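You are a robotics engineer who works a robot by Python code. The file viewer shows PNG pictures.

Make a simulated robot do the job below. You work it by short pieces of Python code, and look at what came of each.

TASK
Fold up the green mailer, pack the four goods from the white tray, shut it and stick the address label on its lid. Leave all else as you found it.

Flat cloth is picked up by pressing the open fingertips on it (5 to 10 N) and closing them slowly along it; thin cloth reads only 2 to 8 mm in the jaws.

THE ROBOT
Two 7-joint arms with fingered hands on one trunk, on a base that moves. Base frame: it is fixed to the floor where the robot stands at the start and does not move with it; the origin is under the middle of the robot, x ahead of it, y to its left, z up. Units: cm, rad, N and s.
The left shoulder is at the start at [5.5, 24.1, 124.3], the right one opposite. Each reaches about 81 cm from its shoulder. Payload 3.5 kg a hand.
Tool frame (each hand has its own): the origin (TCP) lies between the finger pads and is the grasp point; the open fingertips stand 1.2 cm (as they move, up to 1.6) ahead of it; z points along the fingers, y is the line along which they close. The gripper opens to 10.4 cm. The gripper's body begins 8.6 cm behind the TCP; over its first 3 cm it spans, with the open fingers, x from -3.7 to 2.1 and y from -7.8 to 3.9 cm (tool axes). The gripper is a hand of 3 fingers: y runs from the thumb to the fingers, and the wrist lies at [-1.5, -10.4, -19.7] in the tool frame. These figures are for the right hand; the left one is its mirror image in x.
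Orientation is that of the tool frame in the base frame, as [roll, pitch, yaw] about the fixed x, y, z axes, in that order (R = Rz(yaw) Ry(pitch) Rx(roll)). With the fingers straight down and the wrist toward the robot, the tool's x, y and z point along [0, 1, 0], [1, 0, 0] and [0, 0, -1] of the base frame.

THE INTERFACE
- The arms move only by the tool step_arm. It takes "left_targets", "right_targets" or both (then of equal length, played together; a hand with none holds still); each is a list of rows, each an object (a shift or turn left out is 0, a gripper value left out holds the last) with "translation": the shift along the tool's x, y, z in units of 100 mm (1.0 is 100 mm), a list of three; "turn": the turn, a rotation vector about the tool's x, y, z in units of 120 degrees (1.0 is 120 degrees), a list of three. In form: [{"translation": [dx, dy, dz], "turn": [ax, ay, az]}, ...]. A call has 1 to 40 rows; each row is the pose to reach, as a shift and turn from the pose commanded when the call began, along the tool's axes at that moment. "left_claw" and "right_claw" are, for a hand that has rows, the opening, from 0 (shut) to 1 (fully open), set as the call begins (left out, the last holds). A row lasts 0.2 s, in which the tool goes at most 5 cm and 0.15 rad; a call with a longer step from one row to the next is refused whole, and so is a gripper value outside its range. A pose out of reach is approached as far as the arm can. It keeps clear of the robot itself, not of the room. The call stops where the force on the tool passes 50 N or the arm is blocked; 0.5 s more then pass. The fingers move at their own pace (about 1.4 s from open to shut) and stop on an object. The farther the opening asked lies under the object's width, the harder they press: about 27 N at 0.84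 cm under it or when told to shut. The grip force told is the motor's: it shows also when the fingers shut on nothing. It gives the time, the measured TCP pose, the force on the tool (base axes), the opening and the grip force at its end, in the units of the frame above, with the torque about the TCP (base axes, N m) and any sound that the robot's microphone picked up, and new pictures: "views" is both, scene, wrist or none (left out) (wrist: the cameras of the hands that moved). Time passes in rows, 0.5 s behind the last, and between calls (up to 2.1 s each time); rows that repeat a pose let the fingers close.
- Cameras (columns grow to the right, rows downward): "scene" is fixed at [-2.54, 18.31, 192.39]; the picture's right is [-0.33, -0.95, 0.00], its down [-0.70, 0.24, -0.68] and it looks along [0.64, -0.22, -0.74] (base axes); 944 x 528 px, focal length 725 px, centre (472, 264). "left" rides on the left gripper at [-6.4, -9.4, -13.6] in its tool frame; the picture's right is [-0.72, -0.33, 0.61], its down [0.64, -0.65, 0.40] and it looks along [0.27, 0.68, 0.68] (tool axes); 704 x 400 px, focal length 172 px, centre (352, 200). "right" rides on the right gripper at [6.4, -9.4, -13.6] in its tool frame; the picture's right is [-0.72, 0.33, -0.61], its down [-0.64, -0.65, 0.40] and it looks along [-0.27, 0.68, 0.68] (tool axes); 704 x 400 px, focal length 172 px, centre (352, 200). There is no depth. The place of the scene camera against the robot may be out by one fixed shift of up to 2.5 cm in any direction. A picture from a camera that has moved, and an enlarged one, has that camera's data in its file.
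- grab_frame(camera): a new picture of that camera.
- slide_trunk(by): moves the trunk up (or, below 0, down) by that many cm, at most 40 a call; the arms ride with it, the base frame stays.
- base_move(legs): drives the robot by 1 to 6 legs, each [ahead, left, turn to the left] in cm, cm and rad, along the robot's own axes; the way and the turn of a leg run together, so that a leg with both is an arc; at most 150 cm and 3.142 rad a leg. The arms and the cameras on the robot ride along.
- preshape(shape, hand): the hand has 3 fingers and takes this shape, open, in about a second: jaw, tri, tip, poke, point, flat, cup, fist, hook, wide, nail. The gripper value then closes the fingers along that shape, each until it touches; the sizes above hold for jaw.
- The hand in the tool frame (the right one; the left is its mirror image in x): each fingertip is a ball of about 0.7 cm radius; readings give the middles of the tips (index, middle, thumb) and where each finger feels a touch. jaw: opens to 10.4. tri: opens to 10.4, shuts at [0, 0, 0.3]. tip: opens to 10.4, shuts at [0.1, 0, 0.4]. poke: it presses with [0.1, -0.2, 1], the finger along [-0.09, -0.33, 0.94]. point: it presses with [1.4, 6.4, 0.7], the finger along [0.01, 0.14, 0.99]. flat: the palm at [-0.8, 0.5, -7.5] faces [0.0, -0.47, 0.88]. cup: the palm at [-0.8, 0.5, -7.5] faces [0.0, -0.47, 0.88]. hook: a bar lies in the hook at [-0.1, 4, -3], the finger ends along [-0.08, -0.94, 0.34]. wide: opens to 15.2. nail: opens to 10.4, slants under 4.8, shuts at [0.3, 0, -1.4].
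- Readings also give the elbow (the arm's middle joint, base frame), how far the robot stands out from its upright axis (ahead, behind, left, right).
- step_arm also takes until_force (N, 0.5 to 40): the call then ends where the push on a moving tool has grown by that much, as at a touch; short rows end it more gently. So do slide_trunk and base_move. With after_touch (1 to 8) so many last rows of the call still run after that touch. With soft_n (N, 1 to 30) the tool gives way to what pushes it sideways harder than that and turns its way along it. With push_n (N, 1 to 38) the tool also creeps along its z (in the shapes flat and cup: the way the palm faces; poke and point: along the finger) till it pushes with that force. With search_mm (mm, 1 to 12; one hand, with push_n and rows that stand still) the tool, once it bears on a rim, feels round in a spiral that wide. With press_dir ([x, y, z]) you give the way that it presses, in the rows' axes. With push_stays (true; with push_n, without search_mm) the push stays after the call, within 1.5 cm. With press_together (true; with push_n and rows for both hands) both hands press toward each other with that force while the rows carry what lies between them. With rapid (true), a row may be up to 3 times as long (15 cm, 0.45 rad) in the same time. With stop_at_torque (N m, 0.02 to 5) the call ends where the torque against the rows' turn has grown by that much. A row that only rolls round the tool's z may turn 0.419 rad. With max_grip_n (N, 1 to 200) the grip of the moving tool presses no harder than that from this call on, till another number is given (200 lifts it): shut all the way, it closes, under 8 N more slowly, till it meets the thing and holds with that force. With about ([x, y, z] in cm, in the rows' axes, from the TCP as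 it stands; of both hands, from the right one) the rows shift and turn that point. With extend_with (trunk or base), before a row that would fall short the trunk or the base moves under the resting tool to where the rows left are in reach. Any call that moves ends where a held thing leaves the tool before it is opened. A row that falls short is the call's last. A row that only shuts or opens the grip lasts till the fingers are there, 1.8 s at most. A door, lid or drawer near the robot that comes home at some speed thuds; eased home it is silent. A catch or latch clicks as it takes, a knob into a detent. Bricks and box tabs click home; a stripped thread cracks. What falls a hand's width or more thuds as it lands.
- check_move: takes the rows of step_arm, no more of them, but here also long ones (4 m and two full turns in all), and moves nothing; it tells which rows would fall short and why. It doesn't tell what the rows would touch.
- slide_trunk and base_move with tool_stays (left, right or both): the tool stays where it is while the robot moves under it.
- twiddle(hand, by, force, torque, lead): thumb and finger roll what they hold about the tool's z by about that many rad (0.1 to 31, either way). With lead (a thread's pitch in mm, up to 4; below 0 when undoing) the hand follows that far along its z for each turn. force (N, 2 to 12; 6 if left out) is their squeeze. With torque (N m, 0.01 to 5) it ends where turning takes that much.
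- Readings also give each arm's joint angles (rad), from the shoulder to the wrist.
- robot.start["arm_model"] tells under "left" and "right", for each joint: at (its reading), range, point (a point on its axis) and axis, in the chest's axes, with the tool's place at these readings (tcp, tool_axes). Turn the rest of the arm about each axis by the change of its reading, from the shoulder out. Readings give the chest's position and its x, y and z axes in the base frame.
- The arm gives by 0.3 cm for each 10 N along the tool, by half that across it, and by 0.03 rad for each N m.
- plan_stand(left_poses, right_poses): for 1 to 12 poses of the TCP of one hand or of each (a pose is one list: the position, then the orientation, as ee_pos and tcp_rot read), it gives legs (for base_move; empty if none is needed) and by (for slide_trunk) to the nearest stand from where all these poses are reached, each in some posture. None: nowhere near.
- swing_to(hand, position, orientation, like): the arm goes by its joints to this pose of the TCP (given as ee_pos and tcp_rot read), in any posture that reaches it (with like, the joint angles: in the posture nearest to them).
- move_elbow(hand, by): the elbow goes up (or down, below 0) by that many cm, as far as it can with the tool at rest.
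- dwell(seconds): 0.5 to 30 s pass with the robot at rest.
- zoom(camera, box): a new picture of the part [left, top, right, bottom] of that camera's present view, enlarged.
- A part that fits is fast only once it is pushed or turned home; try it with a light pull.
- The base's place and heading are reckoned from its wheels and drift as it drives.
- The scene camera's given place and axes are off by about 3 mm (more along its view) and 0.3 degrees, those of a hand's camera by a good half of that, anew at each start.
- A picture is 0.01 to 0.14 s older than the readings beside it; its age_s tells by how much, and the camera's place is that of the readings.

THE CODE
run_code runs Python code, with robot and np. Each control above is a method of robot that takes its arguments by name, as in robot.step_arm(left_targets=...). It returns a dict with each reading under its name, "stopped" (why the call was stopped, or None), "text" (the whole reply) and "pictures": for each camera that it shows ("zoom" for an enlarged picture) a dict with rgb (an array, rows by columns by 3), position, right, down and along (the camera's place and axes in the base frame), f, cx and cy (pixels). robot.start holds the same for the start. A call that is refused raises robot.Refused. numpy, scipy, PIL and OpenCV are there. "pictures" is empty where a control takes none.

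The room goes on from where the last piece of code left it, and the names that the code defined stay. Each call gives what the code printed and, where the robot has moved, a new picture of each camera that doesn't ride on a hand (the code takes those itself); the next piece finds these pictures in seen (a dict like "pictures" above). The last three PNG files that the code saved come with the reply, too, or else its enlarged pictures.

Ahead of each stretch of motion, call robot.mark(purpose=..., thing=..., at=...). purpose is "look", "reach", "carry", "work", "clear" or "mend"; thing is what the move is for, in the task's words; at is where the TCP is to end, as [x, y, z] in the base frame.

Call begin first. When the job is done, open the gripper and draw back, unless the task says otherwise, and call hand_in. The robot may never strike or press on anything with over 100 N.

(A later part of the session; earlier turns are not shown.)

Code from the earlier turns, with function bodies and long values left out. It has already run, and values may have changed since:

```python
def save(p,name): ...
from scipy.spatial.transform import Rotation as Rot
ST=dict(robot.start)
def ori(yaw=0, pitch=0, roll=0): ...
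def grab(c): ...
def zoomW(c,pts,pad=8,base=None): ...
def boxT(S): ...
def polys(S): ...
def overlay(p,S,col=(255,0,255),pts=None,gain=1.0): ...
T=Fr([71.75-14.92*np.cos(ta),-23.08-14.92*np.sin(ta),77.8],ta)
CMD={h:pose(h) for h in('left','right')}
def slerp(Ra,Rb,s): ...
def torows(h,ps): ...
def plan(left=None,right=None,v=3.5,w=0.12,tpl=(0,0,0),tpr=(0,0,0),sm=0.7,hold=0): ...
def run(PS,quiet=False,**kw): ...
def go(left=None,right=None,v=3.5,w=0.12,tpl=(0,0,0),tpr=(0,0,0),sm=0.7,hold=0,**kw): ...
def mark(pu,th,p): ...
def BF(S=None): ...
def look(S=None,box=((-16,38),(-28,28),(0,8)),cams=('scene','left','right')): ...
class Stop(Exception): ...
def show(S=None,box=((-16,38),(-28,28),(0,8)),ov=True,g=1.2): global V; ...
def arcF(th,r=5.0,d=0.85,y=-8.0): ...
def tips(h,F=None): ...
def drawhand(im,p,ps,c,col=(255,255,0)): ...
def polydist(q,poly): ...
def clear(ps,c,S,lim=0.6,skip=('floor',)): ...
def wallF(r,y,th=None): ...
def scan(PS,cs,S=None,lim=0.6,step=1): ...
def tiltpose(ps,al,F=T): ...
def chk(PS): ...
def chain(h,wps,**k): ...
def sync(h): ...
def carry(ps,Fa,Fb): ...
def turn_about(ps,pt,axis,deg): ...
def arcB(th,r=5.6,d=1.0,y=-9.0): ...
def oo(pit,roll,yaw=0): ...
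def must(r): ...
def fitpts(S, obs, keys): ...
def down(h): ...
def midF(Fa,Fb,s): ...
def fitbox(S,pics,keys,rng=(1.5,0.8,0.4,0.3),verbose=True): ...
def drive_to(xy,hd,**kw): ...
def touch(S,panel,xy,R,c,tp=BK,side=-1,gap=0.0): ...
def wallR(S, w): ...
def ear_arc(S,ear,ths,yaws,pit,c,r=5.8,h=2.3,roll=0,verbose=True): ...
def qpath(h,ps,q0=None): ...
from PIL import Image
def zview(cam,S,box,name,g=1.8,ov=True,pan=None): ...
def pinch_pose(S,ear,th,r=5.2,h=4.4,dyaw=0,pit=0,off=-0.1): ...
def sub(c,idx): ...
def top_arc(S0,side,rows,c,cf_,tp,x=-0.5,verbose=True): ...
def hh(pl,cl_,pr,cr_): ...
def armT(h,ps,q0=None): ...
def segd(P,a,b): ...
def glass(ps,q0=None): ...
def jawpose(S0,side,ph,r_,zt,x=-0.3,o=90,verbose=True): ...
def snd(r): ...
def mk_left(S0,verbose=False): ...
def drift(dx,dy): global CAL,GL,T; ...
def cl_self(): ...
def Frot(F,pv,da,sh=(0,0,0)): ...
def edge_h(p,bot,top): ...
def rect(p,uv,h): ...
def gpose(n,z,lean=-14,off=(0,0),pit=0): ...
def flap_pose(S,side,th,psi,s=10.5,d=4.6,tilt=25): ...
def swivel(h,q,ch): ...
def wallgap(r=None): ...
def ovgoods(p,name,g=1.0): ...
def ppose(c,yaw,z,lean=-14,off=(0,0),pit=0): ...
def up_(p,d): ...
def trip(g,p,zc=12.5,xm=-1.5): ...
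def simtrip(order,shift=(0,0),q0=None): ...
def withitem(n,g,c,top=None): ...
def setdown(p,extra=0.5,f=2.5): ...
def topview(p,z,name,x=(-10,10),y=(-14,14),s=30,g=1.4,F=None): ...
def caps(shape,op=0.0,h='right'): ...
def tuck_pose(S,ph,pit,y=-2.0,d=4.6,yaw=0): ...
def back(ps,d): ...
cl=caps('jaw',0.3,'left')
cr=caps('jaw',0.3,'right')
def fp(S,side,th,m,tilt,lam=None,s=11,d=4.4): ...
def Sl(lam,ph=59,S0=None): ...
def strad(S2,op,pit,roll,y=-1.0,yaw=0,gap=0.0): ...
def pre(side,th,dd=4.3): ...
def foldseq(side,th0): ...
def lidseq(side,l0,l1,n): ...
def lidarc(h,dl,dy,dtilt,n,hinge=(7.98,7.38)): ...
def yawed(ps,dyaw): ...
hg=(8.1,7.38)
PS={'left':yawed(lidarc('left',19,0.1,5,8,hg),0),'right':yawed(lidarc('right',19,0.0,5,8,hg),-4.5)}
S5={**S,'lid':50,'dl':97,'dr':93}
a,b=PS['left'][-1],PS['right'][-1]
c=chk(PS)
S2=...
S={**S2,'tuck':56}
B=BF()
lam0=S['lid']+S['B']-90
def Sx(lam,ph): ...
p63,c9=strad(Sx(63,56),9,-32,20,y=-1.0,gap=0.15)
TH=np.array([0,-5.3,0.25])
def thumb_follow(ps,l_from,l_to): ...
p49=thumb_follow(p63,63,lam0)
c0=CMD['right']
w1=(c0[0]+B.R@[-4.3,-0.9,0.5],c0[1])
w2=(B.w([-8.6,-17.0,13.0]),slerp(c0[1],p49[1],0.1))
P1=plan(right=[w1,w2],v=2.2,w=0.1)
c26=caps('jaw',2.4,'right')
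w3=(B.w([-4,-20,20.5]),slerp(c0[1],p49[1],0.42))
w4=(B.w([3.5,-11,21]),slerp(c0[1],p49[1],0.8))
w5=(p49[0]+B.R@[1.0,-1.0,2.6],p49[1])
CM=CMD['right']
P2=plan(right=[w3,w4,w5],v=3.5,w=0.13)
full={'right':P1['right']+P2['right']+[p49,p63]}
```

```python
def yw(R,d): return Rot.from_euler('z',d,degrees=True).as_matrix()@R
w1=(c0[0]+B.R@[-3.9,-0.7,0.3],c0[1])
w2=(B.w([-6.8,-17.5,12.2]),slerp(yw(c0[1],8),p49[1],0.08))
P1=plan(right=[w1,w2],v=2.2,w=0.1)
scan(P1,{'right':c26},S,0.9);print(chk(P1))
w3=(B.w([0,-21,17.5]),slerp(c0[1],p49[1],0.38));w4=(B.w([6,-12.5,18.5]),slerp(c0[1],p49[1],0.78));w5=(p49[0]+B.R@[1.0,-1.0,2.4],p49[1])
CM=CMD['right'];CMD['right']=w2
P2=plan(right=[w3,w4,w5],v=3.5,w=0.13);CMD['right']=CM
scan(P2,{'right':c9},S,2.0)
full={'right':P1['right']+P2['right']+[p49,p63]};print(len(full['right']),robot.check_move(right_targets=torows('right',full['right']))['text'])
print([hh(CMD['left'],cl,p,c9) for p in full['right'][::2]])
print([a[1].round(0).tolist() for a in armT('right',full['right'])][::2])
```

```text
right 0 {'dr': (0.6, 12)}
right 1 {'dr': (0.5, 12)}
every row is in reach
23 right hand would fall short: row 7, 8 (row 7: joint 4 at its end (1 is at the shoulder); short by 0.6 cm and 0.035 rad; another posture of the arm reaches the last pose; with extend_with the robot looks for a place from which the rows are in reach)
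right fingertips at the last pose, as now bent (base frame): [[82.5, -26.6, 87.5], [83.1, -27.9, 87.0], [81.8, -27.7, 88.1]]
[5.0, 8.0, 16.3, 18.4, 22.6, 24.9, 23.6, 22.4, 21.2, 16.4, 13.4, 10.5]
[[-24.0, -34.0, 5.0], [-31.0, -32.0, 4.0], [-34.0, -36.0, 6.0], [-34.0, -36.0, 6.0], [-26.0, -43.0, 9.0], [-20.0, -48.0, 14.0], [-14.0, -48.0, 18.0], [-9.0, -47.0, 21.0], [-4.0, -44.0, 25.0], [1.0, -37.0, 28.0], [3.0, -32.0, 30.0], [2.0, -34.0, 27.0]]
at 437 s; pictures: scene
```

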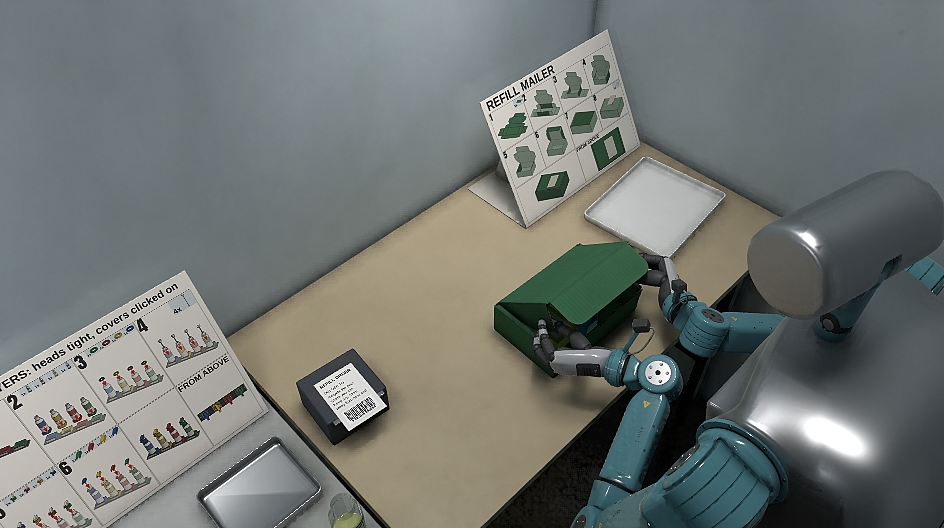

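```python
w1=(c0[0]+B.R@[-3.9,-0.7,0.3],c0[1])
w2=(B.w([-5.8,-18.0,12.0]),slerp(yw(c0[1],14),p49[1],0.08))
P1=plan(right=[w1,w2],v=2.2,w=0.1)
scan(P1,{'right':c26},S,0.9)
w3=(B.w([2,-21,17]),slerp(yw(c0[1],8),p49[1],0.38))
CM=CMD['right'];CMD['right']=w2
P2=plan(right=[w3,w4,w5],v=3.5,w=0.13);CMD['right']=CM
scan(P2,{'right':c9},S,2.0)
full={'right':P1['right']+P2['right']+[p49,p63]};c=chk(full);print(c)
if 'every row' in c:
    mark('clear','right dust flap',w2[0])
    r=must(run({'right':[c0]*2+P1['right']},right_claw=2.6/10.4))
    S2=fitbox(S,[v for v in look(S,box=((-12,12),(-16,16),(0,22))).values()],['x','y','a','B','lid','tuck'])
    zview('scene',S2,((-10,10),(-22,14),(3,20)),'a.png',1.6,False)
    save(np.clip(grab('right')['rgb']*2.0,0,255).astype('uint8'),'b.png')
```

```text
right 0 {'dr': (0.6, 12)}
right 1 {'dr': (0.5, 12)}
every row is in reach
t 440.5 stopped: None
left tcp [15.03  3.12 10.74] err [-0.04 -0.03  0.19] rot 0.007 F [-0.29  1.78  2.7 ] open 0.02 grip 12.0 q [0.492, 0.182, -1.114, 2.035, -1.004, -1.649, 2.737]
   tips [[15.72, 3.47, 11.15], [15.38, 3.55, 9.52], [15.03, 2.19, 10.8]]
right tcp [ 12.26 -24.84  11.77] err [ 0.25  0.26 -0.23] rot 0.006 F [-0.09  1.25 -0.6 ] open 2.77 grip 0.1 q [0.108, 0.976, -0.571, 2.478, -0.492, -1.094, 2.765]
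   tips [[13.88, -26.19, 11.99], [13.44, -26.35, 10.42], [11.34, -23.0, 11.84]]
  > left_touch: [[-0.58, 0.02, 0.56], [1.2, 0.17, 0.64], [-0.03, -0.32, 0.02]]
  > right joints allow a turn about the tool's z of: [0.175, -2.618]
{'x': 77.67, 'y': -29.23, 'a': 21.77, 'B': 88.03, 'lid': 51.3, 'tuck': 52.41} n [282, 104, 169] med 0.049
at 440 s; pictures: scene, a.png, b.png
```

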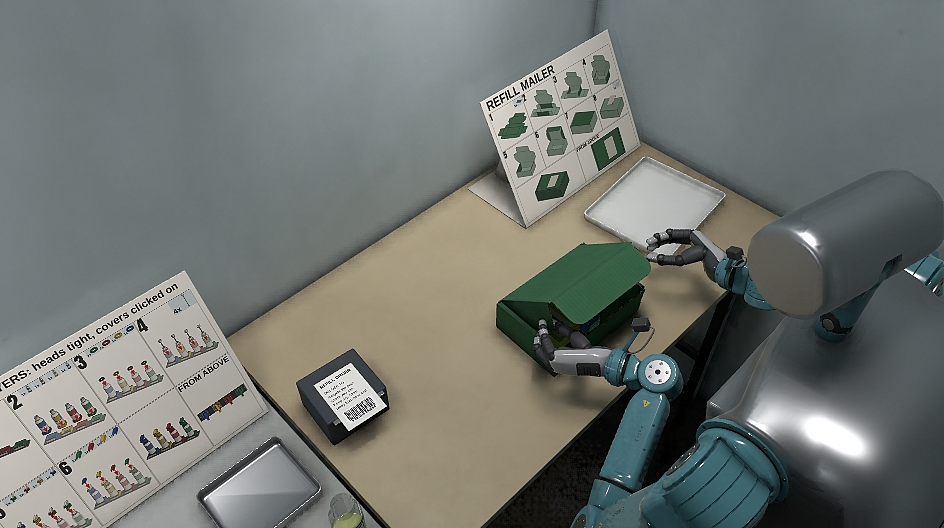

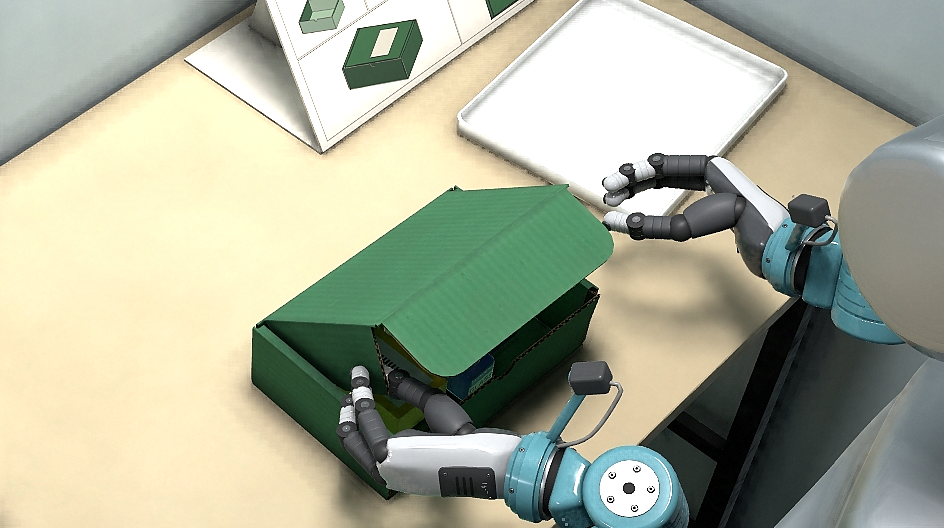

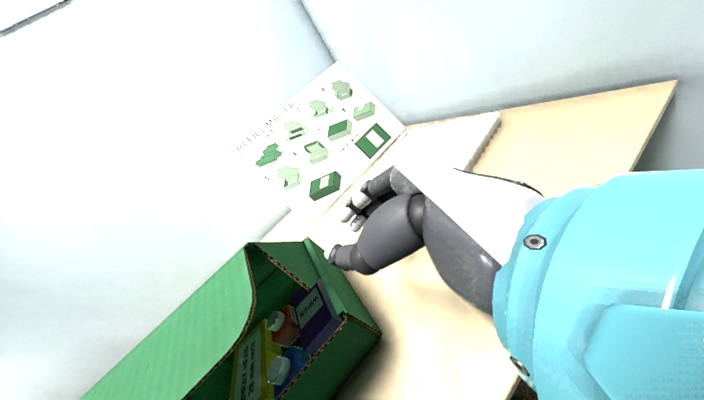

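```python
S={**S2,'tuck':54};BS=dict(S);B=BF();lam0=S['lid']+S['B']-90
p63,c9=strad(Sx(63,54),9,-32,20,y=-1.0,gap=0.15);p49=thumb_follow(p63,63,lam0)
w4=(B.w([6,-12.5,18.5]),slerp(c0[1],p49[1],0.78));w5=(p49[0]+B.R@[0.9,-0.5,1.8],p49[1])
P2=plan(right=[w3,w4,w5],v=3.5,w=0.13);scan(P2,{'right':c9},S,1.8);c=chk(P2);print(c)
if 'every row' in c:
    mark('reach','lid of the mailer',p49[0])
    r=must(run(P2,right_claw=9/10.4));print(wallgap())
    V=look(S,box=((-12,12),(-16,16),(0,22)))
    S2=fitbox(S,[V[c] for c in V],['x','y','a','B','lid','tuck'])
    zview('scene',S2,((-10,14),(-16,14),(3,22)),'a.png',1.6,True,['lid','tuck','B'])
    save(overlay(V['right'],S2,gain=1.6),'b.png');print(ST['right_fingertips'])
```

```text
every row is in reach
t 443.9 stopped: None
left tcp [15.02  3.11 10.7 ] err [-0.05 -0.04  0.15] rot 0.005 F [-0.03  2.1   2.5 ] open 0.02 grip 11.8 q [0.492, 0.18, -1.114, 2.035, -1.002, -1.649, 2.735]
   tips [[15.72, 3.45, 11.11], [15.37, 3.53, 9.48], [15.02, 2.17, 10.76]]
right tcp [25.46 -9.33 13.58] err [0.07 0.25 0.09] rot 0.004 F [-0.8  -0.07  0.1 ] open 9.04 grip 0.1 q [1.534, 0.258, -1.031, 0.99, 1.325, -1.539, 0.679]
   tips [[29.74, -7.86, 10.89], [29.64, -9.44, 10.31], [20.82, -10.03, 15.96]]
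  > left_touch: [[-0.62, 0.09, 0.6], [1.23, 0.29, 0.66], [-0.03, -0.51, -0.05]]
  > right joints allow a turn about the tool's z of: [0.873, -0.873]
('elbow T', [2.4, -31.6, 28.2], 'gap to wall', np.float64(27.6))
{'x': 77.71, 'y': -29.24, 'a': 21.68, 'B': 88.32, 'lid': 51.25, 'tuck': 50.95} n [274, 97, 175] med 0.056
[[0.65, 5.21, 0.39], [-1.04, 5.19, 0.41], [-0.04, -5.25, 0.29]]
at 444 s; pictures: scene, a.png, b.png
```

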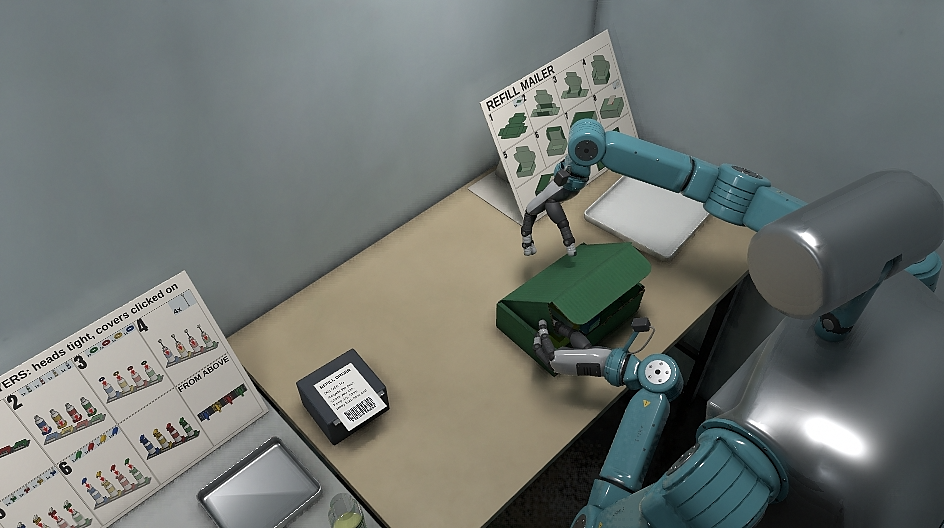

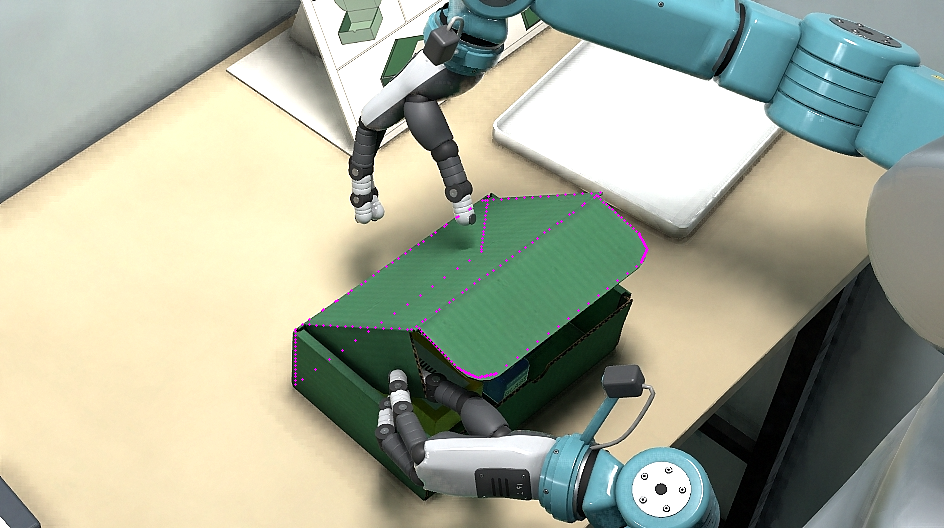

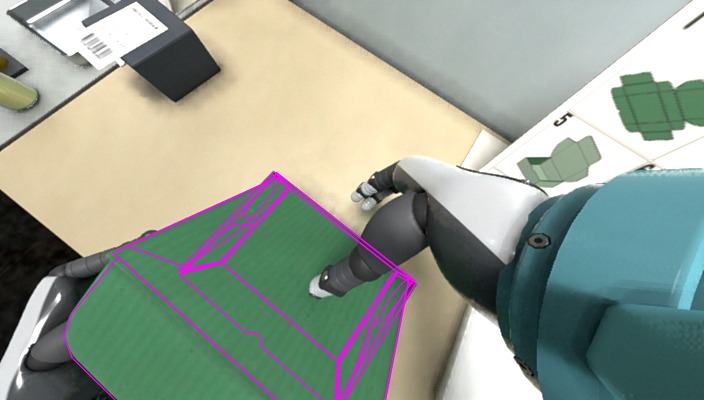

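```python
LB=T.w([[x,y,z] for x in(17,37) for y in(31,47) for z in(3,10)])
LP={c:zoomW(c,LB) for c in('scene','right','left')}
S={**S2,'tuck':51};BS=dict(S);B=BF();lam0=S['lid']+S['B']-90
p63,c9=strad(Sx(63,51),9,-32,20,y=-1.0,gap=0.1);p50=thumb_follow(p63,63,lam0+0.8)
THL=np.array([0,-3.3,0.27]);c5l=caps('jaw',5,'left')
def push(lam,ph,d,y=0.0,pit=50,roll=-12,off=0.0):
    S2=Sx(lam,ph);Rp,t=boxT(S2)['tuck'];q=Rp@np.array([30.6+d,y,-(0.88+off)])+t;R=B.R@ori(0,pit,roll)
    return (q-R@THL,R),S2
for a in[(63,51,4.8),(63,80,4.3),(63,104,3.9),(69.5,102,3.8)]:
    p,S2=push(*a);pr=thumb_follow(p63,63,a[0]);print(a,B.l(p[0]+p[1]@THL).round(1),clear(p,c5l,S2,1.3),hh(p,c5l,pr,c9))
cL=CMD['left']
l1=(cL[0]+B.R@[-3.9,0.9,0.3],cL[1]);pp=push(63,51,4.8,off=1.5)[0]
l2=(B.w([-9.8,16.0,12.8]),slerp(cL[1],pp[1],0.15))
Q1=plan(left=[l1,l2],v=2.2,w=0.1);scan(Q1,{'left':caps('jaw',2.6,'left')},S,0.9)
l3=(B.w([-11.5,11,20]),slerp(cL[1],pp[1],0.6))
CM=CMD['left'];CMD['left']=l2;Q2=plan(left=[l3,pp],v=3,w=0.12);CMD['left']=CM
for i,ps in enumerate(Q2['left']):
    lam=lam0+(63-lam0)*min(1,(i+1)/6);print(i,clear(ps,c5l,Sx(lam,51),1.5),end=';')
print(chk({'left':Q1['left']+Q2['left']+[push(63,80,4.3)[0],push(63,104,3.9)[0],push(69.5,102,3.8)[0]]}))
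mark('reach','lid of the mailer',p50[0])
r=go(right=[p50],v=0.8,until_force=3)
Image.fromarray(np.vstack([LP['right']['rgb'],LP['left']['rgb']])).save('b.png');Image.fromarray(LP['scene']['rgb']).save('a.png')
```

```text
(63, 51, 4.8) [-10.3   0.   13.2] {'tuck': (0.0, 12)} 7.3
(63, 80, 4.3) [-8.8 -0.  11.5] {'lid': (1.1, 9), 'tuck': (-0.0, 12)} 5.2
(63, 104, 3.9) [-7.3  0.  10.8] {'lid': (1.2, 9), 'tuck': (-0.0, 12)} 3.7
(69.5, 102, 3.8) [-7.7 -0.   9.1] {'lid': (1.0, 9), 'tuck': (-0.0, 12)} 3.2
left 0 {'dl': (0.6, 12)}
left 1 {'dl': (0.5, 12)}
0 {};1 {};2 {'tuck': (0.9, 12)};3 {};4 {};5 {};6 {};7 {};8 {};9 {};10 {};11 {};left hand would fall short: row 5, 6, 7, 8, 9, 10, 11, 12, 13, 14, 15, 16, 17, 18, 19 (row 5: the arm would meet the robot's body; short by 0.5 cm and
t 446.4 stopped: None
left tcp [15.01  3.08 10.59] err [-0.06 -0.07  0.04] rot 0.006 F [ 0.49  0.11 -0.1 ] open 0.02 grip 12.5 q [0.492, 0.18, -1.114, 2.035, -1.002, -1.649, 2.733]
   tips [[15.7, 3.43, 11.0], [15.36, 3.5, 9.37], [15.01, 2.14, 10.66]]
right tcp [24.59 -8.82 11.39] err [ 0.23  0.24 -0.22] rot 0.007 F [-0.62 -0.16  1.5 ] open 9.25 grip 0.0 q [1.499, 0.286, -1.073, 1.061, 1.337, -1.499, 0.723]
   tips [[28.86, -7.34, 8.69], [28.76, -8.92, 8.11], [19.73, -9.6, 13.85]]
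  > left_touch: [[-0.55, 0.01, 0.47], [1.27, 0.15, 0.7], [-0.03, -0.33, -0.06]]
  > right_touch: [-, -, [-0.58, -5.91, 0.9]]
  > right joints allow a turn about the tool's z of: [0.873, -1.047]
at 446 s; pictures: scene, b.png, a.png
```

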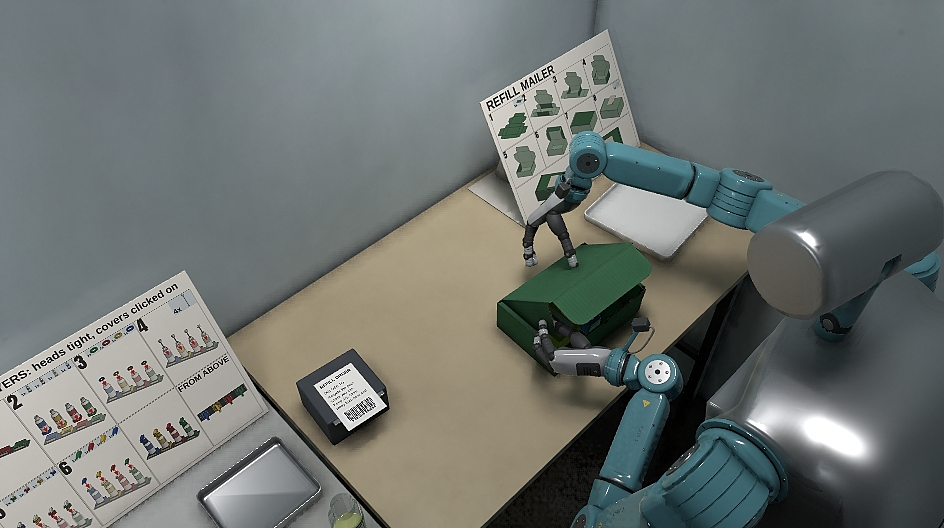

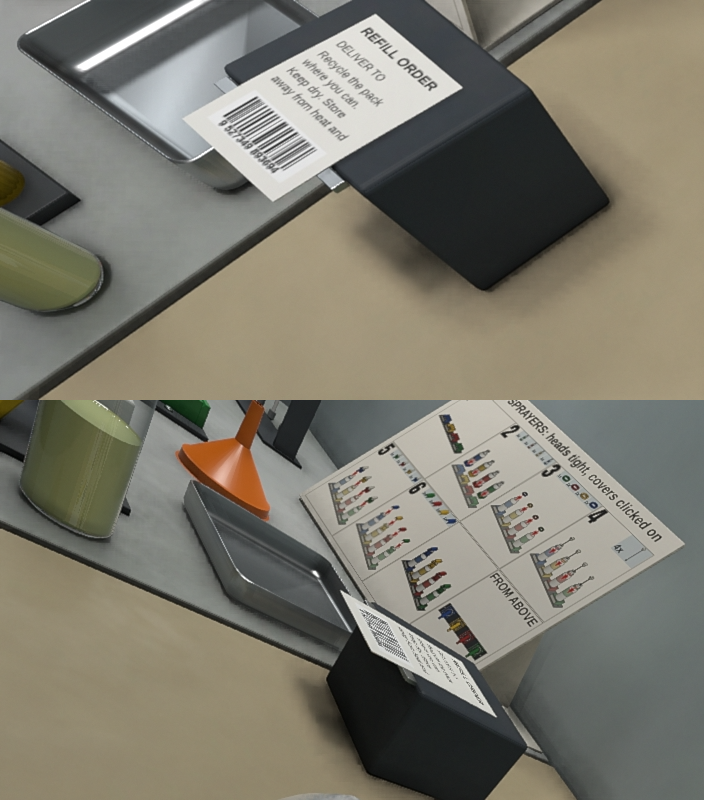

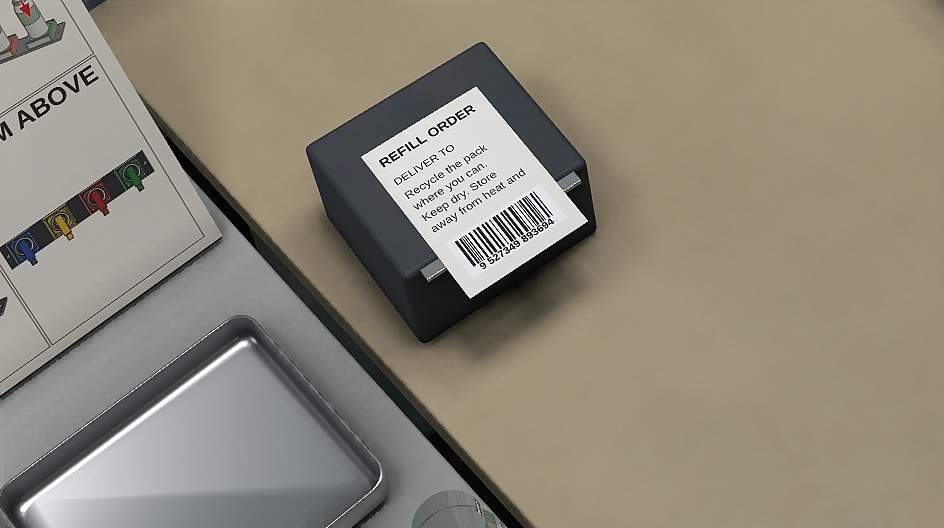

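```python
def push(lam,ph,d,y=0.0,o=(0,50,-12),off=0.0,op=5):
    S2=Sx(lam,ph);Rp,t=boxT(S2)['tuck'];q=Rp@np.array([30.6+d,y,-(0.88+off)])+t;R=B.R@ori(*o)
    return (q-R@np.array([0,-op/2-0.8,0.27]),R),S2
cL=CMD['left'];l1=(cL[0]+B.R@[-3.7,0.9,0.3],cL[1])
for o,op in[((0,35,-25),4.5),((-15,35,-25),4.5),((-25,40,-30),4.5),((0,30,-35),4),((-15,40,-40),4),((-30,45,-20),5),((-35,50,-35),4.5),((-10,30,-20),3.8)]:
    c=caps('jaw',op,'left');seq=[(63,51,4.8),(63,80,4.3),(63,104,3.9),(69.5,102,3.8)]
    ps=[push(*a,o=o,op=op) for a in seq];pp=push(63,51,4.8,o=o,op=op,off=1.5)[0]
    print(o,op,[ {k:v for k,v in clear(p,c,S2,0.9).items()} for p,S2 in ps[2:]],[hh(p,c,thumb_follow(p63,63,a[0]),c9) for (p,_),a in zip(ps,seq)])
    l2=(B.w([-7.5,17.0,12.5]),slerp(yw(cL[1],-15),pp[1],0.1));l3=(B.w([-7,15,21]),slerp(yw(cL[1],-15),pp[1],0.5));l4=(pp[0]+B.R@[0,4,3],pp[1])
    print('   ',chk(chain('left',[l1,l2,l3,l4,pp]+[p for p,_ in ps],v=2.5)))
```

```text
(0, 35, -25) 4.5 [{'lid': (-0.3, 9), 'tuck': (-0.0, 12)}, {'lid': (-0.6, 9), 'tuck': (-0.0, 12)}] [6.0, 4.0, 2.6, 2.3]
    left hand would fall short: row 7, 8, 9, 10, 11, 12, 13, 14 (row 7: joint 4 at its end (1 is at the shoulder); short by 1.2 cm and 0.052 rad; another 
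(-15, 35, -25) 4.5 [{'lid': (-0.1, 9), 'tuck': (-0.0, 12)}, {'lid': (-0.5, 9), 'tuck': (-0.0, 12)}] [5.3, 3.4, 1.8, 1.5]
    left hand would fall short: row 7, 8, 9, 10, 11, 12, 13, 14, 15 (row 7: joint 4 at its end (1 is at the shoulder); short by 0.6 cm and 0.035 rad; anot
(-25, 40, -30) 4.5 [{'lid': (0.0, 9), 'tuck': (-0.0, 12)}, {'lid': (-0.3, 9), 'tuck': (-0.0, 12)}] [5.2, 3.3, 1.9, 1.6]
    left hand would fall short: row 8, 9, 10, 11, 12, 13, 14, 15 (row 8: joint 4 at its end (1 is at the shoulder); short by 1.9 cm and 0.105 rad; another
(0, 30, -35) 4 [{'lid': (-0.6, 9), 'tuck': (-0.0, 12)}, {'lid': (-0.8, 9), 'tuck': (-0.0, 12)}] [5.8, 3.9, 2.6, 2.4]
    left hand would fall short: row 7, 8, 9, 10, 11, 12, 13 (row 7: joint 4 at its end (1 is at the shoulder); short by 1.9 cm and 0.087 rad; another post
(-15, 40, -40) 4 [{'lid': (-0.8, 9), 'tuck': (-0.0, 12)}, {'lid': (-0.5, 9), 'tuck': (-0.0, 12)}] [5.8, 4.1, 2.6, 2.3]
    left hand would fall short: row 7, 8, 9, 10, 11, 12, 13 (row 7: joint 4 at its end (1 is at the shoulder); short by 1.1 cm and 0.052 rad; another post
(-30, 45, -20) 5 [{'tuck': (-0.0, 12)}, {'lid': (0.7, 9), 'tuck': (-0.0, 12)}] [5.7, 3.6, 2.1, 1.6]
    left hand would fall short: row 8, 9, 10, 11, 12, 13, 14, 15, 16 (row 8: joint 4 at its end (1 is at the shoulder); short by 1.0 cm and 0.052 rad; ano
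(-35, 50, -35) 4.5 [{'lid': (0.3, 9), 'tuck': (-0.0, 12)}, {'lid': (-0.0, 9), 'tuck': (-0.0, 12)}] [5.6, 3.6, 2.2, 1.9]
    left hand would fall short: row 8, 9, 10, 11, 12 (row 8: joint 4 at its end (1 is at the shoulder); short by 0.8 cm and 0.035 rad; another posture of 
(-10, 30, -20) 3.8 [{'lid': (-0.8, 9), 'tuck': (-0.0, 12)}, {'lid': (-0.7, 7), 'tuck': (-0.0, 12)}] [5.5, 3.5, 1.9, 1.7]
    left hand would fall short: row 7, 8, 9, 10, 11, 12, 13, 14, 15, 16 (row 7: joint 4 at its end (1 is at the shoulder); short by 1.1 cm and 0.052 rad;
at 446 s; pictures: scene
```

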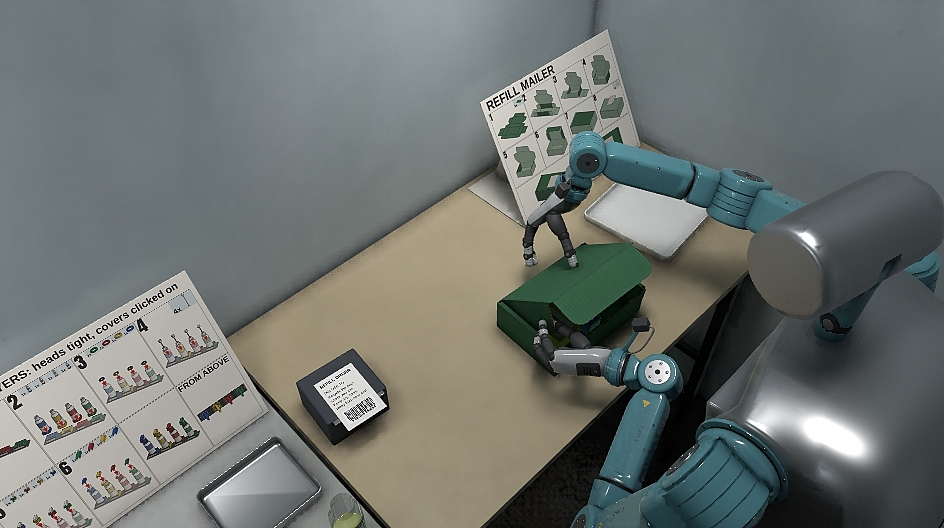

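```python
op=5.4;c5l=caps('jaw',op,'left')
for oe in[(0,45,-12),(-10,42,-15),(0,38,-8)]:
    os_=(oe[0],22,oe[2]);om=(oe[0],(22+oe[1])/2,oe[2])
    seq=[(63,51,4.7,0,os_),(63,80,4.3,0,om),(63,104,4.0,0,oe),(69.5,102,3.9,0,oe)]
    ps=[push(*a,op=op) for a in seq];pp=push(63,51,4.7,0,os_,op=op,off=1.5)[0]
    print(oe,[clear(p,c5l,S2,1.5) for p,S2 in ps],[hh(p,c5l,thumb_follow(p63,63,a[0]),c9) for (p,_),a in zip(ps,seq)])
    l2=(B.w([-5.3,17.3,12.0]),slerp(yw(cL[1],-14),pp[1],0.1));l3=(B.w([-1.5,17.5,20]),slerp(yw(cL[1],-10),B.R@ori(0,5,-15),0.6));l4=(pp[0]+B.R@[2.0,6,4],B.R@ori(0,10,-15))
    P=chain('left',[l1,l2,l3,l4,pp]+[p for p,_ in ps],v=2.5)
    print('   ',len(P['left']),robot.check_move(left_targets=torows('left',P['left']))['text'].split('\n')[0])
    print([a[1].round(0).tolist() for a in armT('left',P['left'])][::3],min(glass(P['left'])))
```

```text
(0, 45, -12) [{'lid': (0.9, 9), 'tuck': (-0.0, 12)}, {'lid': (0.7, 9), 'tuck': (-0.0, 12)}, {'lid': (1.3, 9), 'tuck': (-0.0, 12)}, {'F': (1.3, 12), 'lid': (1.1, 9), 'tuck': (-0.0, 12)}] [4.1, 3.3, 3.1, 2.6]
    25 every row is in reach
[[-20.0, 23.0, 4.0], [-28.0, 26.0, 4.0], [-23.0, 31.0, 5.0], [-14.0, 33.0, 8.0], [-6.0, 34.0, 14.0], [1.0, 31.0, 23.0], [3.0, 26.0, 27.0], [2.0, 24.0, 23.0], [-4.0, 24.0, 13.0]] 15.3
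(-10, 42, -15) [{'lid': (0.9, 9), 'tuck': (-0.0, 12)}, {'lid': (0.7, 9), 'tuck': (-0.0, 12)}, {'lid': (1.2, 9), 'tuck': (-0.0, 12)}, {'F': (1.3, 12), 'lid': (0.9, 9), 'tuck': (-0.0, 12)}] [3.9, 2.9, 2.4, 1.9]
    25 every row is in reach
[[-20.0, 23.0, 4.0], [-28.0, 26.0, 4.0], [-24.0, 31.0, 5.0], [-15.0, 33.0, 8.0], [-6.0, 34.0, 14.0], [0.0, 31.0, 22.0], [2.0, 29.0, 25.0], [1.0, 28.0, 20.0], [-4.0, 28.0, 13.0]] 15.2
(0, 38, -8) [{'lid': (1.0, 9), 'tuck': (-0.0, 12)}, {'lid': (0.6, 9), 'tuck': (-0.0, 12)}, {'lid': (1.1, 9), 'tuck': (-0.0, 12)}, {'F': (1.3, 12), 'lid': (0.8, 9), 'tuck': (-0.0, 12)}] [4.0, 2.8, 2.2, 1.7]
    24 every row is in reach
[[-20.0, 23.0, 4.0], [-28.0, 26.0, 4.0], [-23.0, 31.0, 5.0], [-14.0, 33.0, 8.0], [-6.0, 34.0, 14.0], [1.0, 31.0, 22.0], [4.0, 25.0, 28.0], [3.0, 23.0, 25.0]] 15.3
at 446 s; pictures: scene
```

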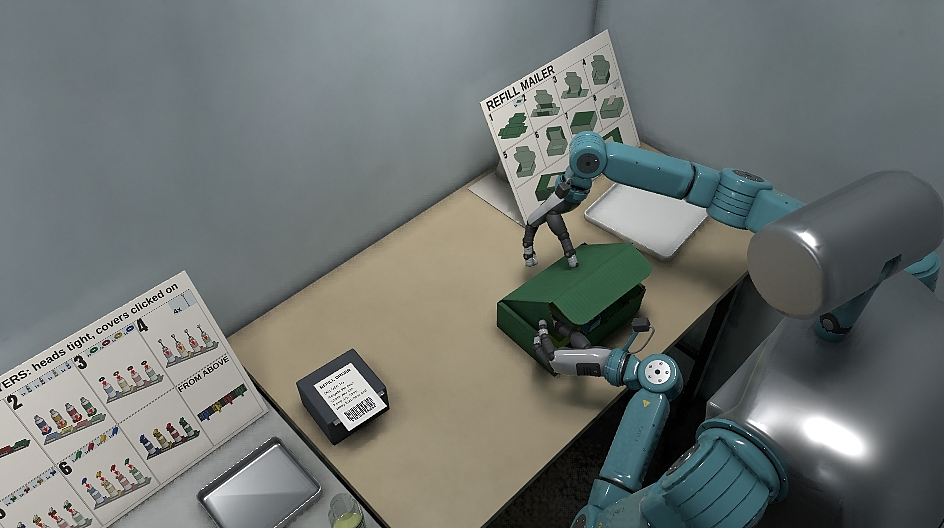

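```python
os_=(0,28,-12);oe=(0,47,-12)
pp=push(63,51,4.7,0,os_,op=op,off=1.6)[0]
l2=(B.w([-5.3,17.3,12.0]),slerp(yw(cL[1],-14),pp[1],0.1));l3=(B.w([-1.5,18,20]),slerp(yw(cL[1],-10),B.R@ori(0,8,-15),0.6));l4=(pp[0]+B.R@[1.0,6,4],B.R@ori(0,14,-15))
Q1=plan(left=[l1,l2],v=2.2,w=0.1);scan(Q1,{'left':caps('jaw',2.6,'left')},S,0.9)
CM=CMD['left'];CMD['left']=l2;Q2=plan(left=[l3,l4,pp],v=3.2,w=0.13);CMD['left']=CM
n=len(Q2['left']);lams=[lam0+0.8+(62.5-lam0-0.8)*min(1,(i+1)/8) for i in range(n)]
Q2['right']=[thumb_follow(p63,63,l) for l in lams]
print([(clear(p,c5l,Sx(l,51),1.5),hh(p,c5l,q,c9)) for p,q,l in zip(Q2['left'],Q2['right'],lams)])
c=chk({'left':Q1['left']+Q2['left'],'right':[CMD['right']]*len(Q1['left'])+Q2['right']});print(c)
if 'every row' in c and min(hh(p,c5l,q,c9) for p,q in zip(Q2['left'],Q2['right']))>2.5:
    mark('clear','left dust flap',l2[0])
    r=must(run({'left':[cL]*2+Q1['left']},left_claw=2.6/10.4,max_grip_n=200))
    mark('reach','tuck flap of the mailer lid',pp[0])
    r=must(run(Q2,left_claw=op/10.4))
    S2=Sx(62.5,51);V=look(S2,box=((-14,12),(-16,16),(0,18)))
    S2=fitbox(S2,[V[c] for c in V],['x','y','a','B','lid','tuck','F'])
    zview('scene',S2,((-14,14),(-14,14),(0,20)),'a.png',1.6,True,['lid','tuck','B','F'])
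    save(np.vstack([overlay(V['left'],S2,gain=1.8),overlay(V['right'],S2,gain=1.6)]),'b.png');print(tips('left',BF(S2)).round(2),tips('right',BF(S2)).round(2))
```

```text
left 0 {'dl': (0.7, 12)}
left 1 {'dl': (0.4, 12)}
[({}, 16.7), ({}, 16.6), ({}, 16.7), ({}, 17.0), ({}, 17.4), ({}, 17.9), ({}, 17.4), ({}, 15.1), ({}, 12.8), ({}, 10.5), ({}, 8.8), ({}, 8.0), ({}, 6.4), ({'tuck': (1.4, 12)}, 6.0)]
every row is in reach
t 449.8 stopped: None
left tcp [13.52  9.81 12.11] err [-0.14  0.03  0.11] rot 0.007 F [-0.51  0.56  0.  ] open 2.61 grip 0.0 q [0.417, 0.623, -0.972, 2.386, -0.702, -1.365, 2.595]
   tips [[15.11, 11.08, 12.54], [14.77, 11.35, 10.96], [12.49, 7.89, 12.1]]
right tcp [24.58 -8.84 11.34] err [ 0.22  0.22 -0.27] rot 0.010 F [ 0.62 -1.05  1.4 ] open 8.9 grip 0.1 q [1.499, 0.286, -1.073, 1.061, 1.337, -1.499, 0.721]
   tips [[28.84, -7.35, 8.63], [28.74, -8.94, 8.05], [19.89, -9.57, 13.75]]
  > right_touch: [-, -, [-0.48, -5.84, 0.9]]
  > left joints allow a turn about the tool's z of: [3.84, -1.745]
t 453.0 stopped: None
left tcp [10.34 -7.   16.58] err [ 0.09 -0.02  0.02] rot 0.007 F [-0.53 -0.2  -0.2 ] open 5.27 grip 0.0 q [1.374, 0.143, -1.487, 2.238, 0.045, -1.974, 1.691]
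   tips [[13.47, -7.52, 18.0], [13.61, -5.86, 17.5], [7.37, -7.29, 14.63]]
right tcp [23.17 -8.66 10.01] err [ 0.08  0.33 -0.09] rot 0.009 F [1.47 0.1  3.9 ] open 8.99 grip 0.0 q [1.457, 0.318, -1.079, 1.147, 1.323, -1.485, 0.766]
   tips [[27.44, -7.19, 7.29], [27.33, -8.78, 6.71], [18.49, -9.38, 12.42]]
  > right_touch: [-, -, [-0.57, -5.82, 0.86]]
  > left joints allow a turn about the tool's z of: [1.745, 0.0]
  > right joints allow a turn about the tool's z of: [1.047, -1.047]
{'x': 77.86, 'y': -29.26, 'a': 21.13, 'B': 93.1, 'lid': 55.84, 'tuck': 53.12, 'F': 96.96} n [209, 126, 171] med 0.05
[[ -4.79   0.04  18.  ]
 [ -4.75   1.71  17.5 ]
 [-10.9   -0.09  14.63]] [[ 9.13  1.18  7.29]
 [ 9.12 -0.41  6.71]
 [ 0.33 -1.52 12.42]]
at 453 s; pictures: scene, a.png, b.png
```

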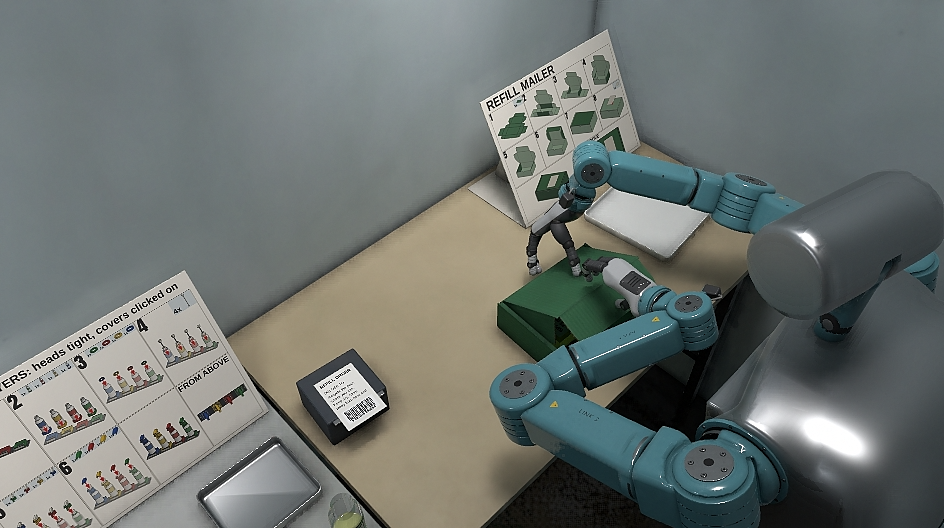

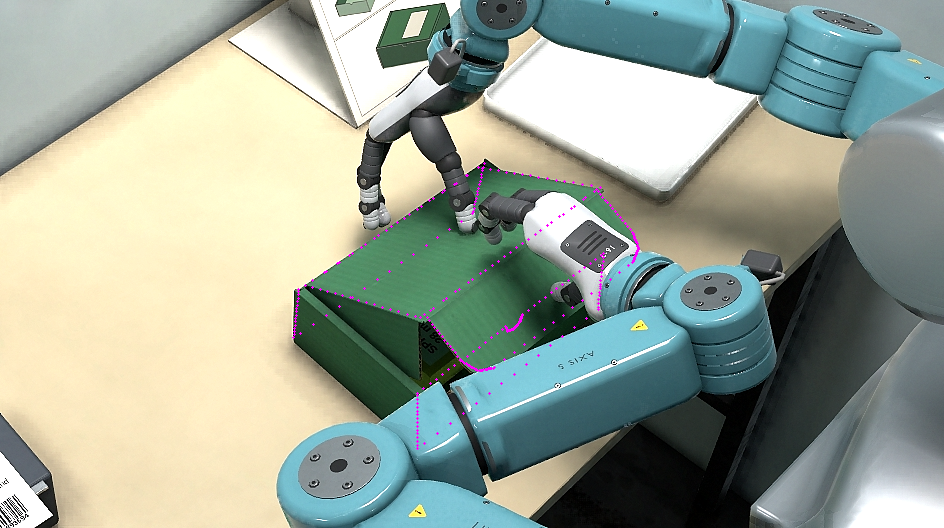

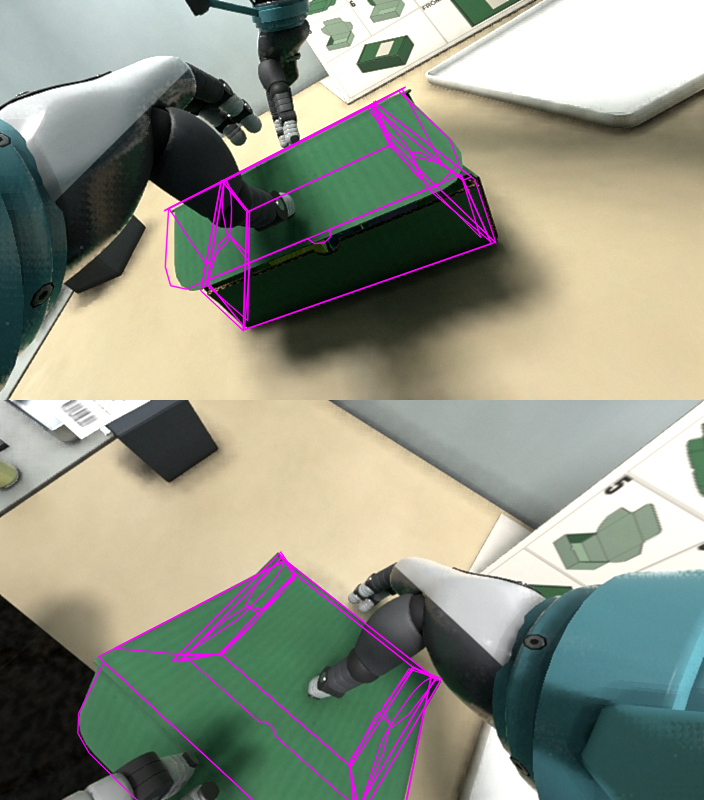

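```python
S0=Sx(60,51)
for cams,keys in((['scene','right'],['x','y','a','B','lid','tuck']),(['scene'],['x','y','a','B','lid','tuck']),(['left'],['x','y','a','lid','tuck','F'])):
    S2=fitbox(S0,[V[c] for c in cams],keys);print('  lam',S2['lid']+S2['B']-90,tips('right',BF(S2)).round(2).tolist())
    if len(cams)==2: Sg=dict(S2)
zview('scene',Sg,((2,10),(-13,13),(4,12)),'a.png',1.8,False)
zview('left',Sg,((-13,-5),(-12,12),(4,14)),'b.png',2.5,False)
```

```text
{'x': 77.58, 'y': -29.34, 'a': 21.02, 'B': 90.72, 'lid': 58.67, 'tuck': 52.31} n [204, 173] med 0.048
  lam 59.38598784419793 [[9.43, 1.17, 7.29], [9.42, -0.42, 6.71], [0.63, -1.54, 12.42]]
{'x': 77.7, 'y': -29.39, 'a': 21.37, 'B': 91.34, 'lid': 58.82, 'tuck': 51.12} n [203] med 0.023
  lam 60.16775349940397 [[9.34, 1.21, 7.29], [9.32, -0.38, 6.71], [0.52, -1.45, 12.42]]
{'x': 78.06, 'y': -29.55, 'a': 21.06, 'lid': 61.91, 'tuck': 53.12, 'F': 86.9} n [176] med 0.039
  lam 60.22837896977495 [[9.05, 1.53, 7.29], [9.05, -0.06, 6.71], [0.25, -1.18, 12.42]]
at 453 s; pictures: a.png, b.png
```

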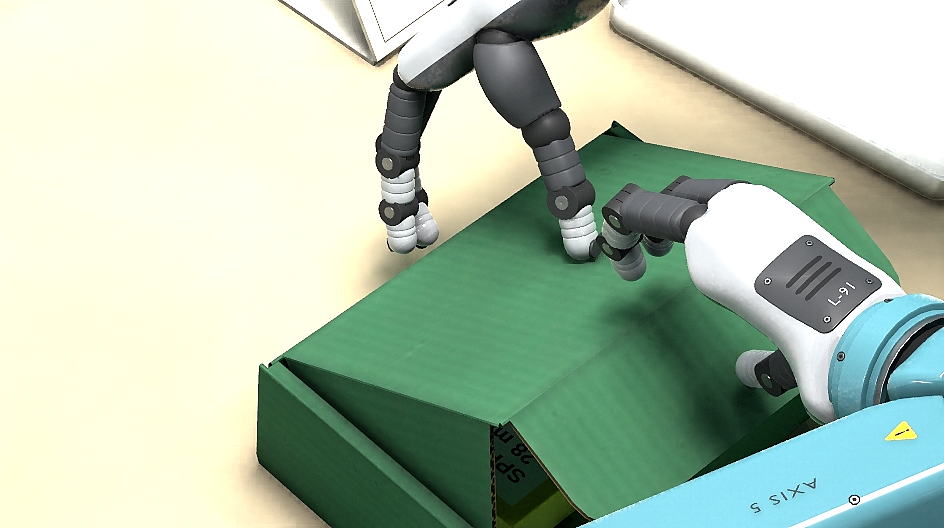

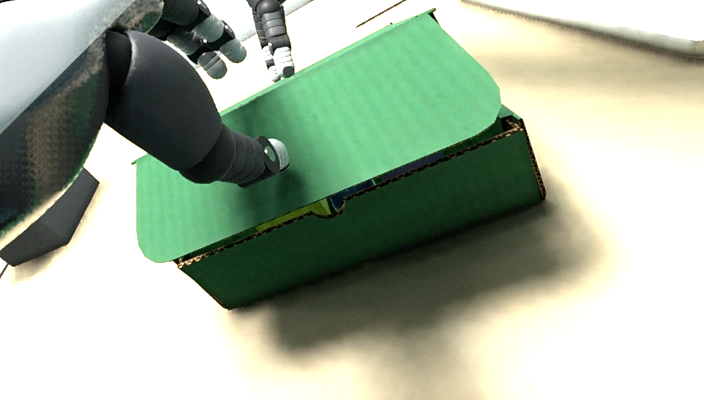

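```python
S={**Sg,'x':77.68,'y':-29.37,'a':21.2,'B':91.3,'tuck':52};S['lid']=60+90-S['B'];BS=dict(S);B=BF()
pS,_=strad(Sx(63.5,52),9,-33,20,y=-0.6,gap=0.1);print(B.l(pS[0]),B.l(CMD['right'][0]))
def pushseq(ph0,ph1,n,lamf):
    out=[]
    for ph in np.linspace(ph0,ph1,n):
        u=(ph-52)/(107-52);o=(0,28+19*min(u,1),-12)
        out.append(push(lamf(ph),ph,4.75-0.7*u,0.3,o,op=op)[0])
    return out
Lp=[push(60.5,52,4.75,0.3,os_,op=op,off=0.7)[0]]+pushseq(52,90,9,lambda ph:61+min(1,(ph-52)/20)*1.3)
r0=CMD['right'];Rp_=[(r0[0]+(pS[0]-r0[0])*u,slerp(r0[1],pS[1],u)) for u in np.minimum(1,np.arange(1,11)/4)]
PS={'left':Lp,'right':Rp_};c=chk(PS);print(c,[hh(a,c5l,b,c9) for a,b in zip(Lp,Rp_)])
def status(S0,keys=('x','y','a','B','lid','tuck')):
    global V
    V=look(S0,box=((-14,12),(-16,16),(0,18)))
    S2=fitbox(S0,[V['scene'],V['right']],list(keys));S3=fitbox(S2,[V['left']],['x','y','a','lid','tuck'])
    for s_ in(S2,S3):
        P=BF(s_).l(polys(s_)['tuck']);print('lam %.1f'%(s_['lid']+s_['B']-90),'tuck tip',P[4].round(2))
    print(tips('left',BF(S2)).round(2).tolist(),tips('right',BF(S2)).round(2).tolist())
    zview('scene',S2,((-12,10),(-13,13),(0,16)),'a.png',1.7,False);zview('left',S2,((-12,-4),(-12,12),(2,14)),'b.png',2.5,False)
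    return S2
if 'every row' in c:
    mark('work','tuck flap of the mailer lid',Lp[-1][0])
    r=must(run(PS));S2=status(Sx(63,84))
```

```text
[ 4.69 -0.6   9.81] [ 5.12 -0.85 10.1 ]
every row is in reach [5.8, 5.2, 4.9, 4.7, 4.5, 4.3, 4.1, 4.0, 3.9, 3.7]
t 455.6 stopped: None
left tcp [11.88 -6.61 13.88] err [-0.06  0.08  0.26] rot 0.005 F [-2.47  0.36  2.2 ] open 5.47 grip 0.1 q [1.321, 0.161, -1.703, 2.164, -0.297, -1.93, 1.772]
   tips [[14.65, -7.01, 15.95], [14.83, -5.34, 15.47], [9.41, -7.02, 11.34]]
right tcp [22.9  -8.43  9.67] err [ 0.21  0.3  -0.14] rot 0.010 F [0.33 0.73 0.1 ] open 9.02 grip 0.0 q [1.445, 0.316, -1.079, 1.15, 1.326, -1.484, 0.77]
   tips [[27.12, -6.93, 6.91], [27.02, -8.51, 6.32], [18.24, -9.17, 12.13]]
  > left_touch: [-, -, [0.48, -3.85, 1.08]]
  > left joints allow a turn about the tool's z of: [6.283, -0.698]
  > right joints allow a turn about the tool's z of: [1.047, -1.047]
{'x': 77.84, 'y': -29.32, 'a': 20.87, 'B': 91.3, 'lid': 61.82, 'tuck': 80.24} n [207, 168] med 0.028
{'x': 78.2, 'y': -29.49, 'a': 19.6, 'lid': 63.66, 'tuck': 85.21} n [163] med 0.059
lam 63.1 tuck tip [-9.95  8.5   8.96]
lam 65.0 tuck tip [-9.5   8.5   8.08]
[[-3.6, 0.64, 15.95], [-3.53, 2.32, 15.47], [-8.83, 0.3, 11.34]] [[8.85, 1.51, 6.91], [8.84, -0.08, 6.32], [0.12, -1.28, 12.13]]
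at 456 s; pictures: scene, a.png, b.png
```

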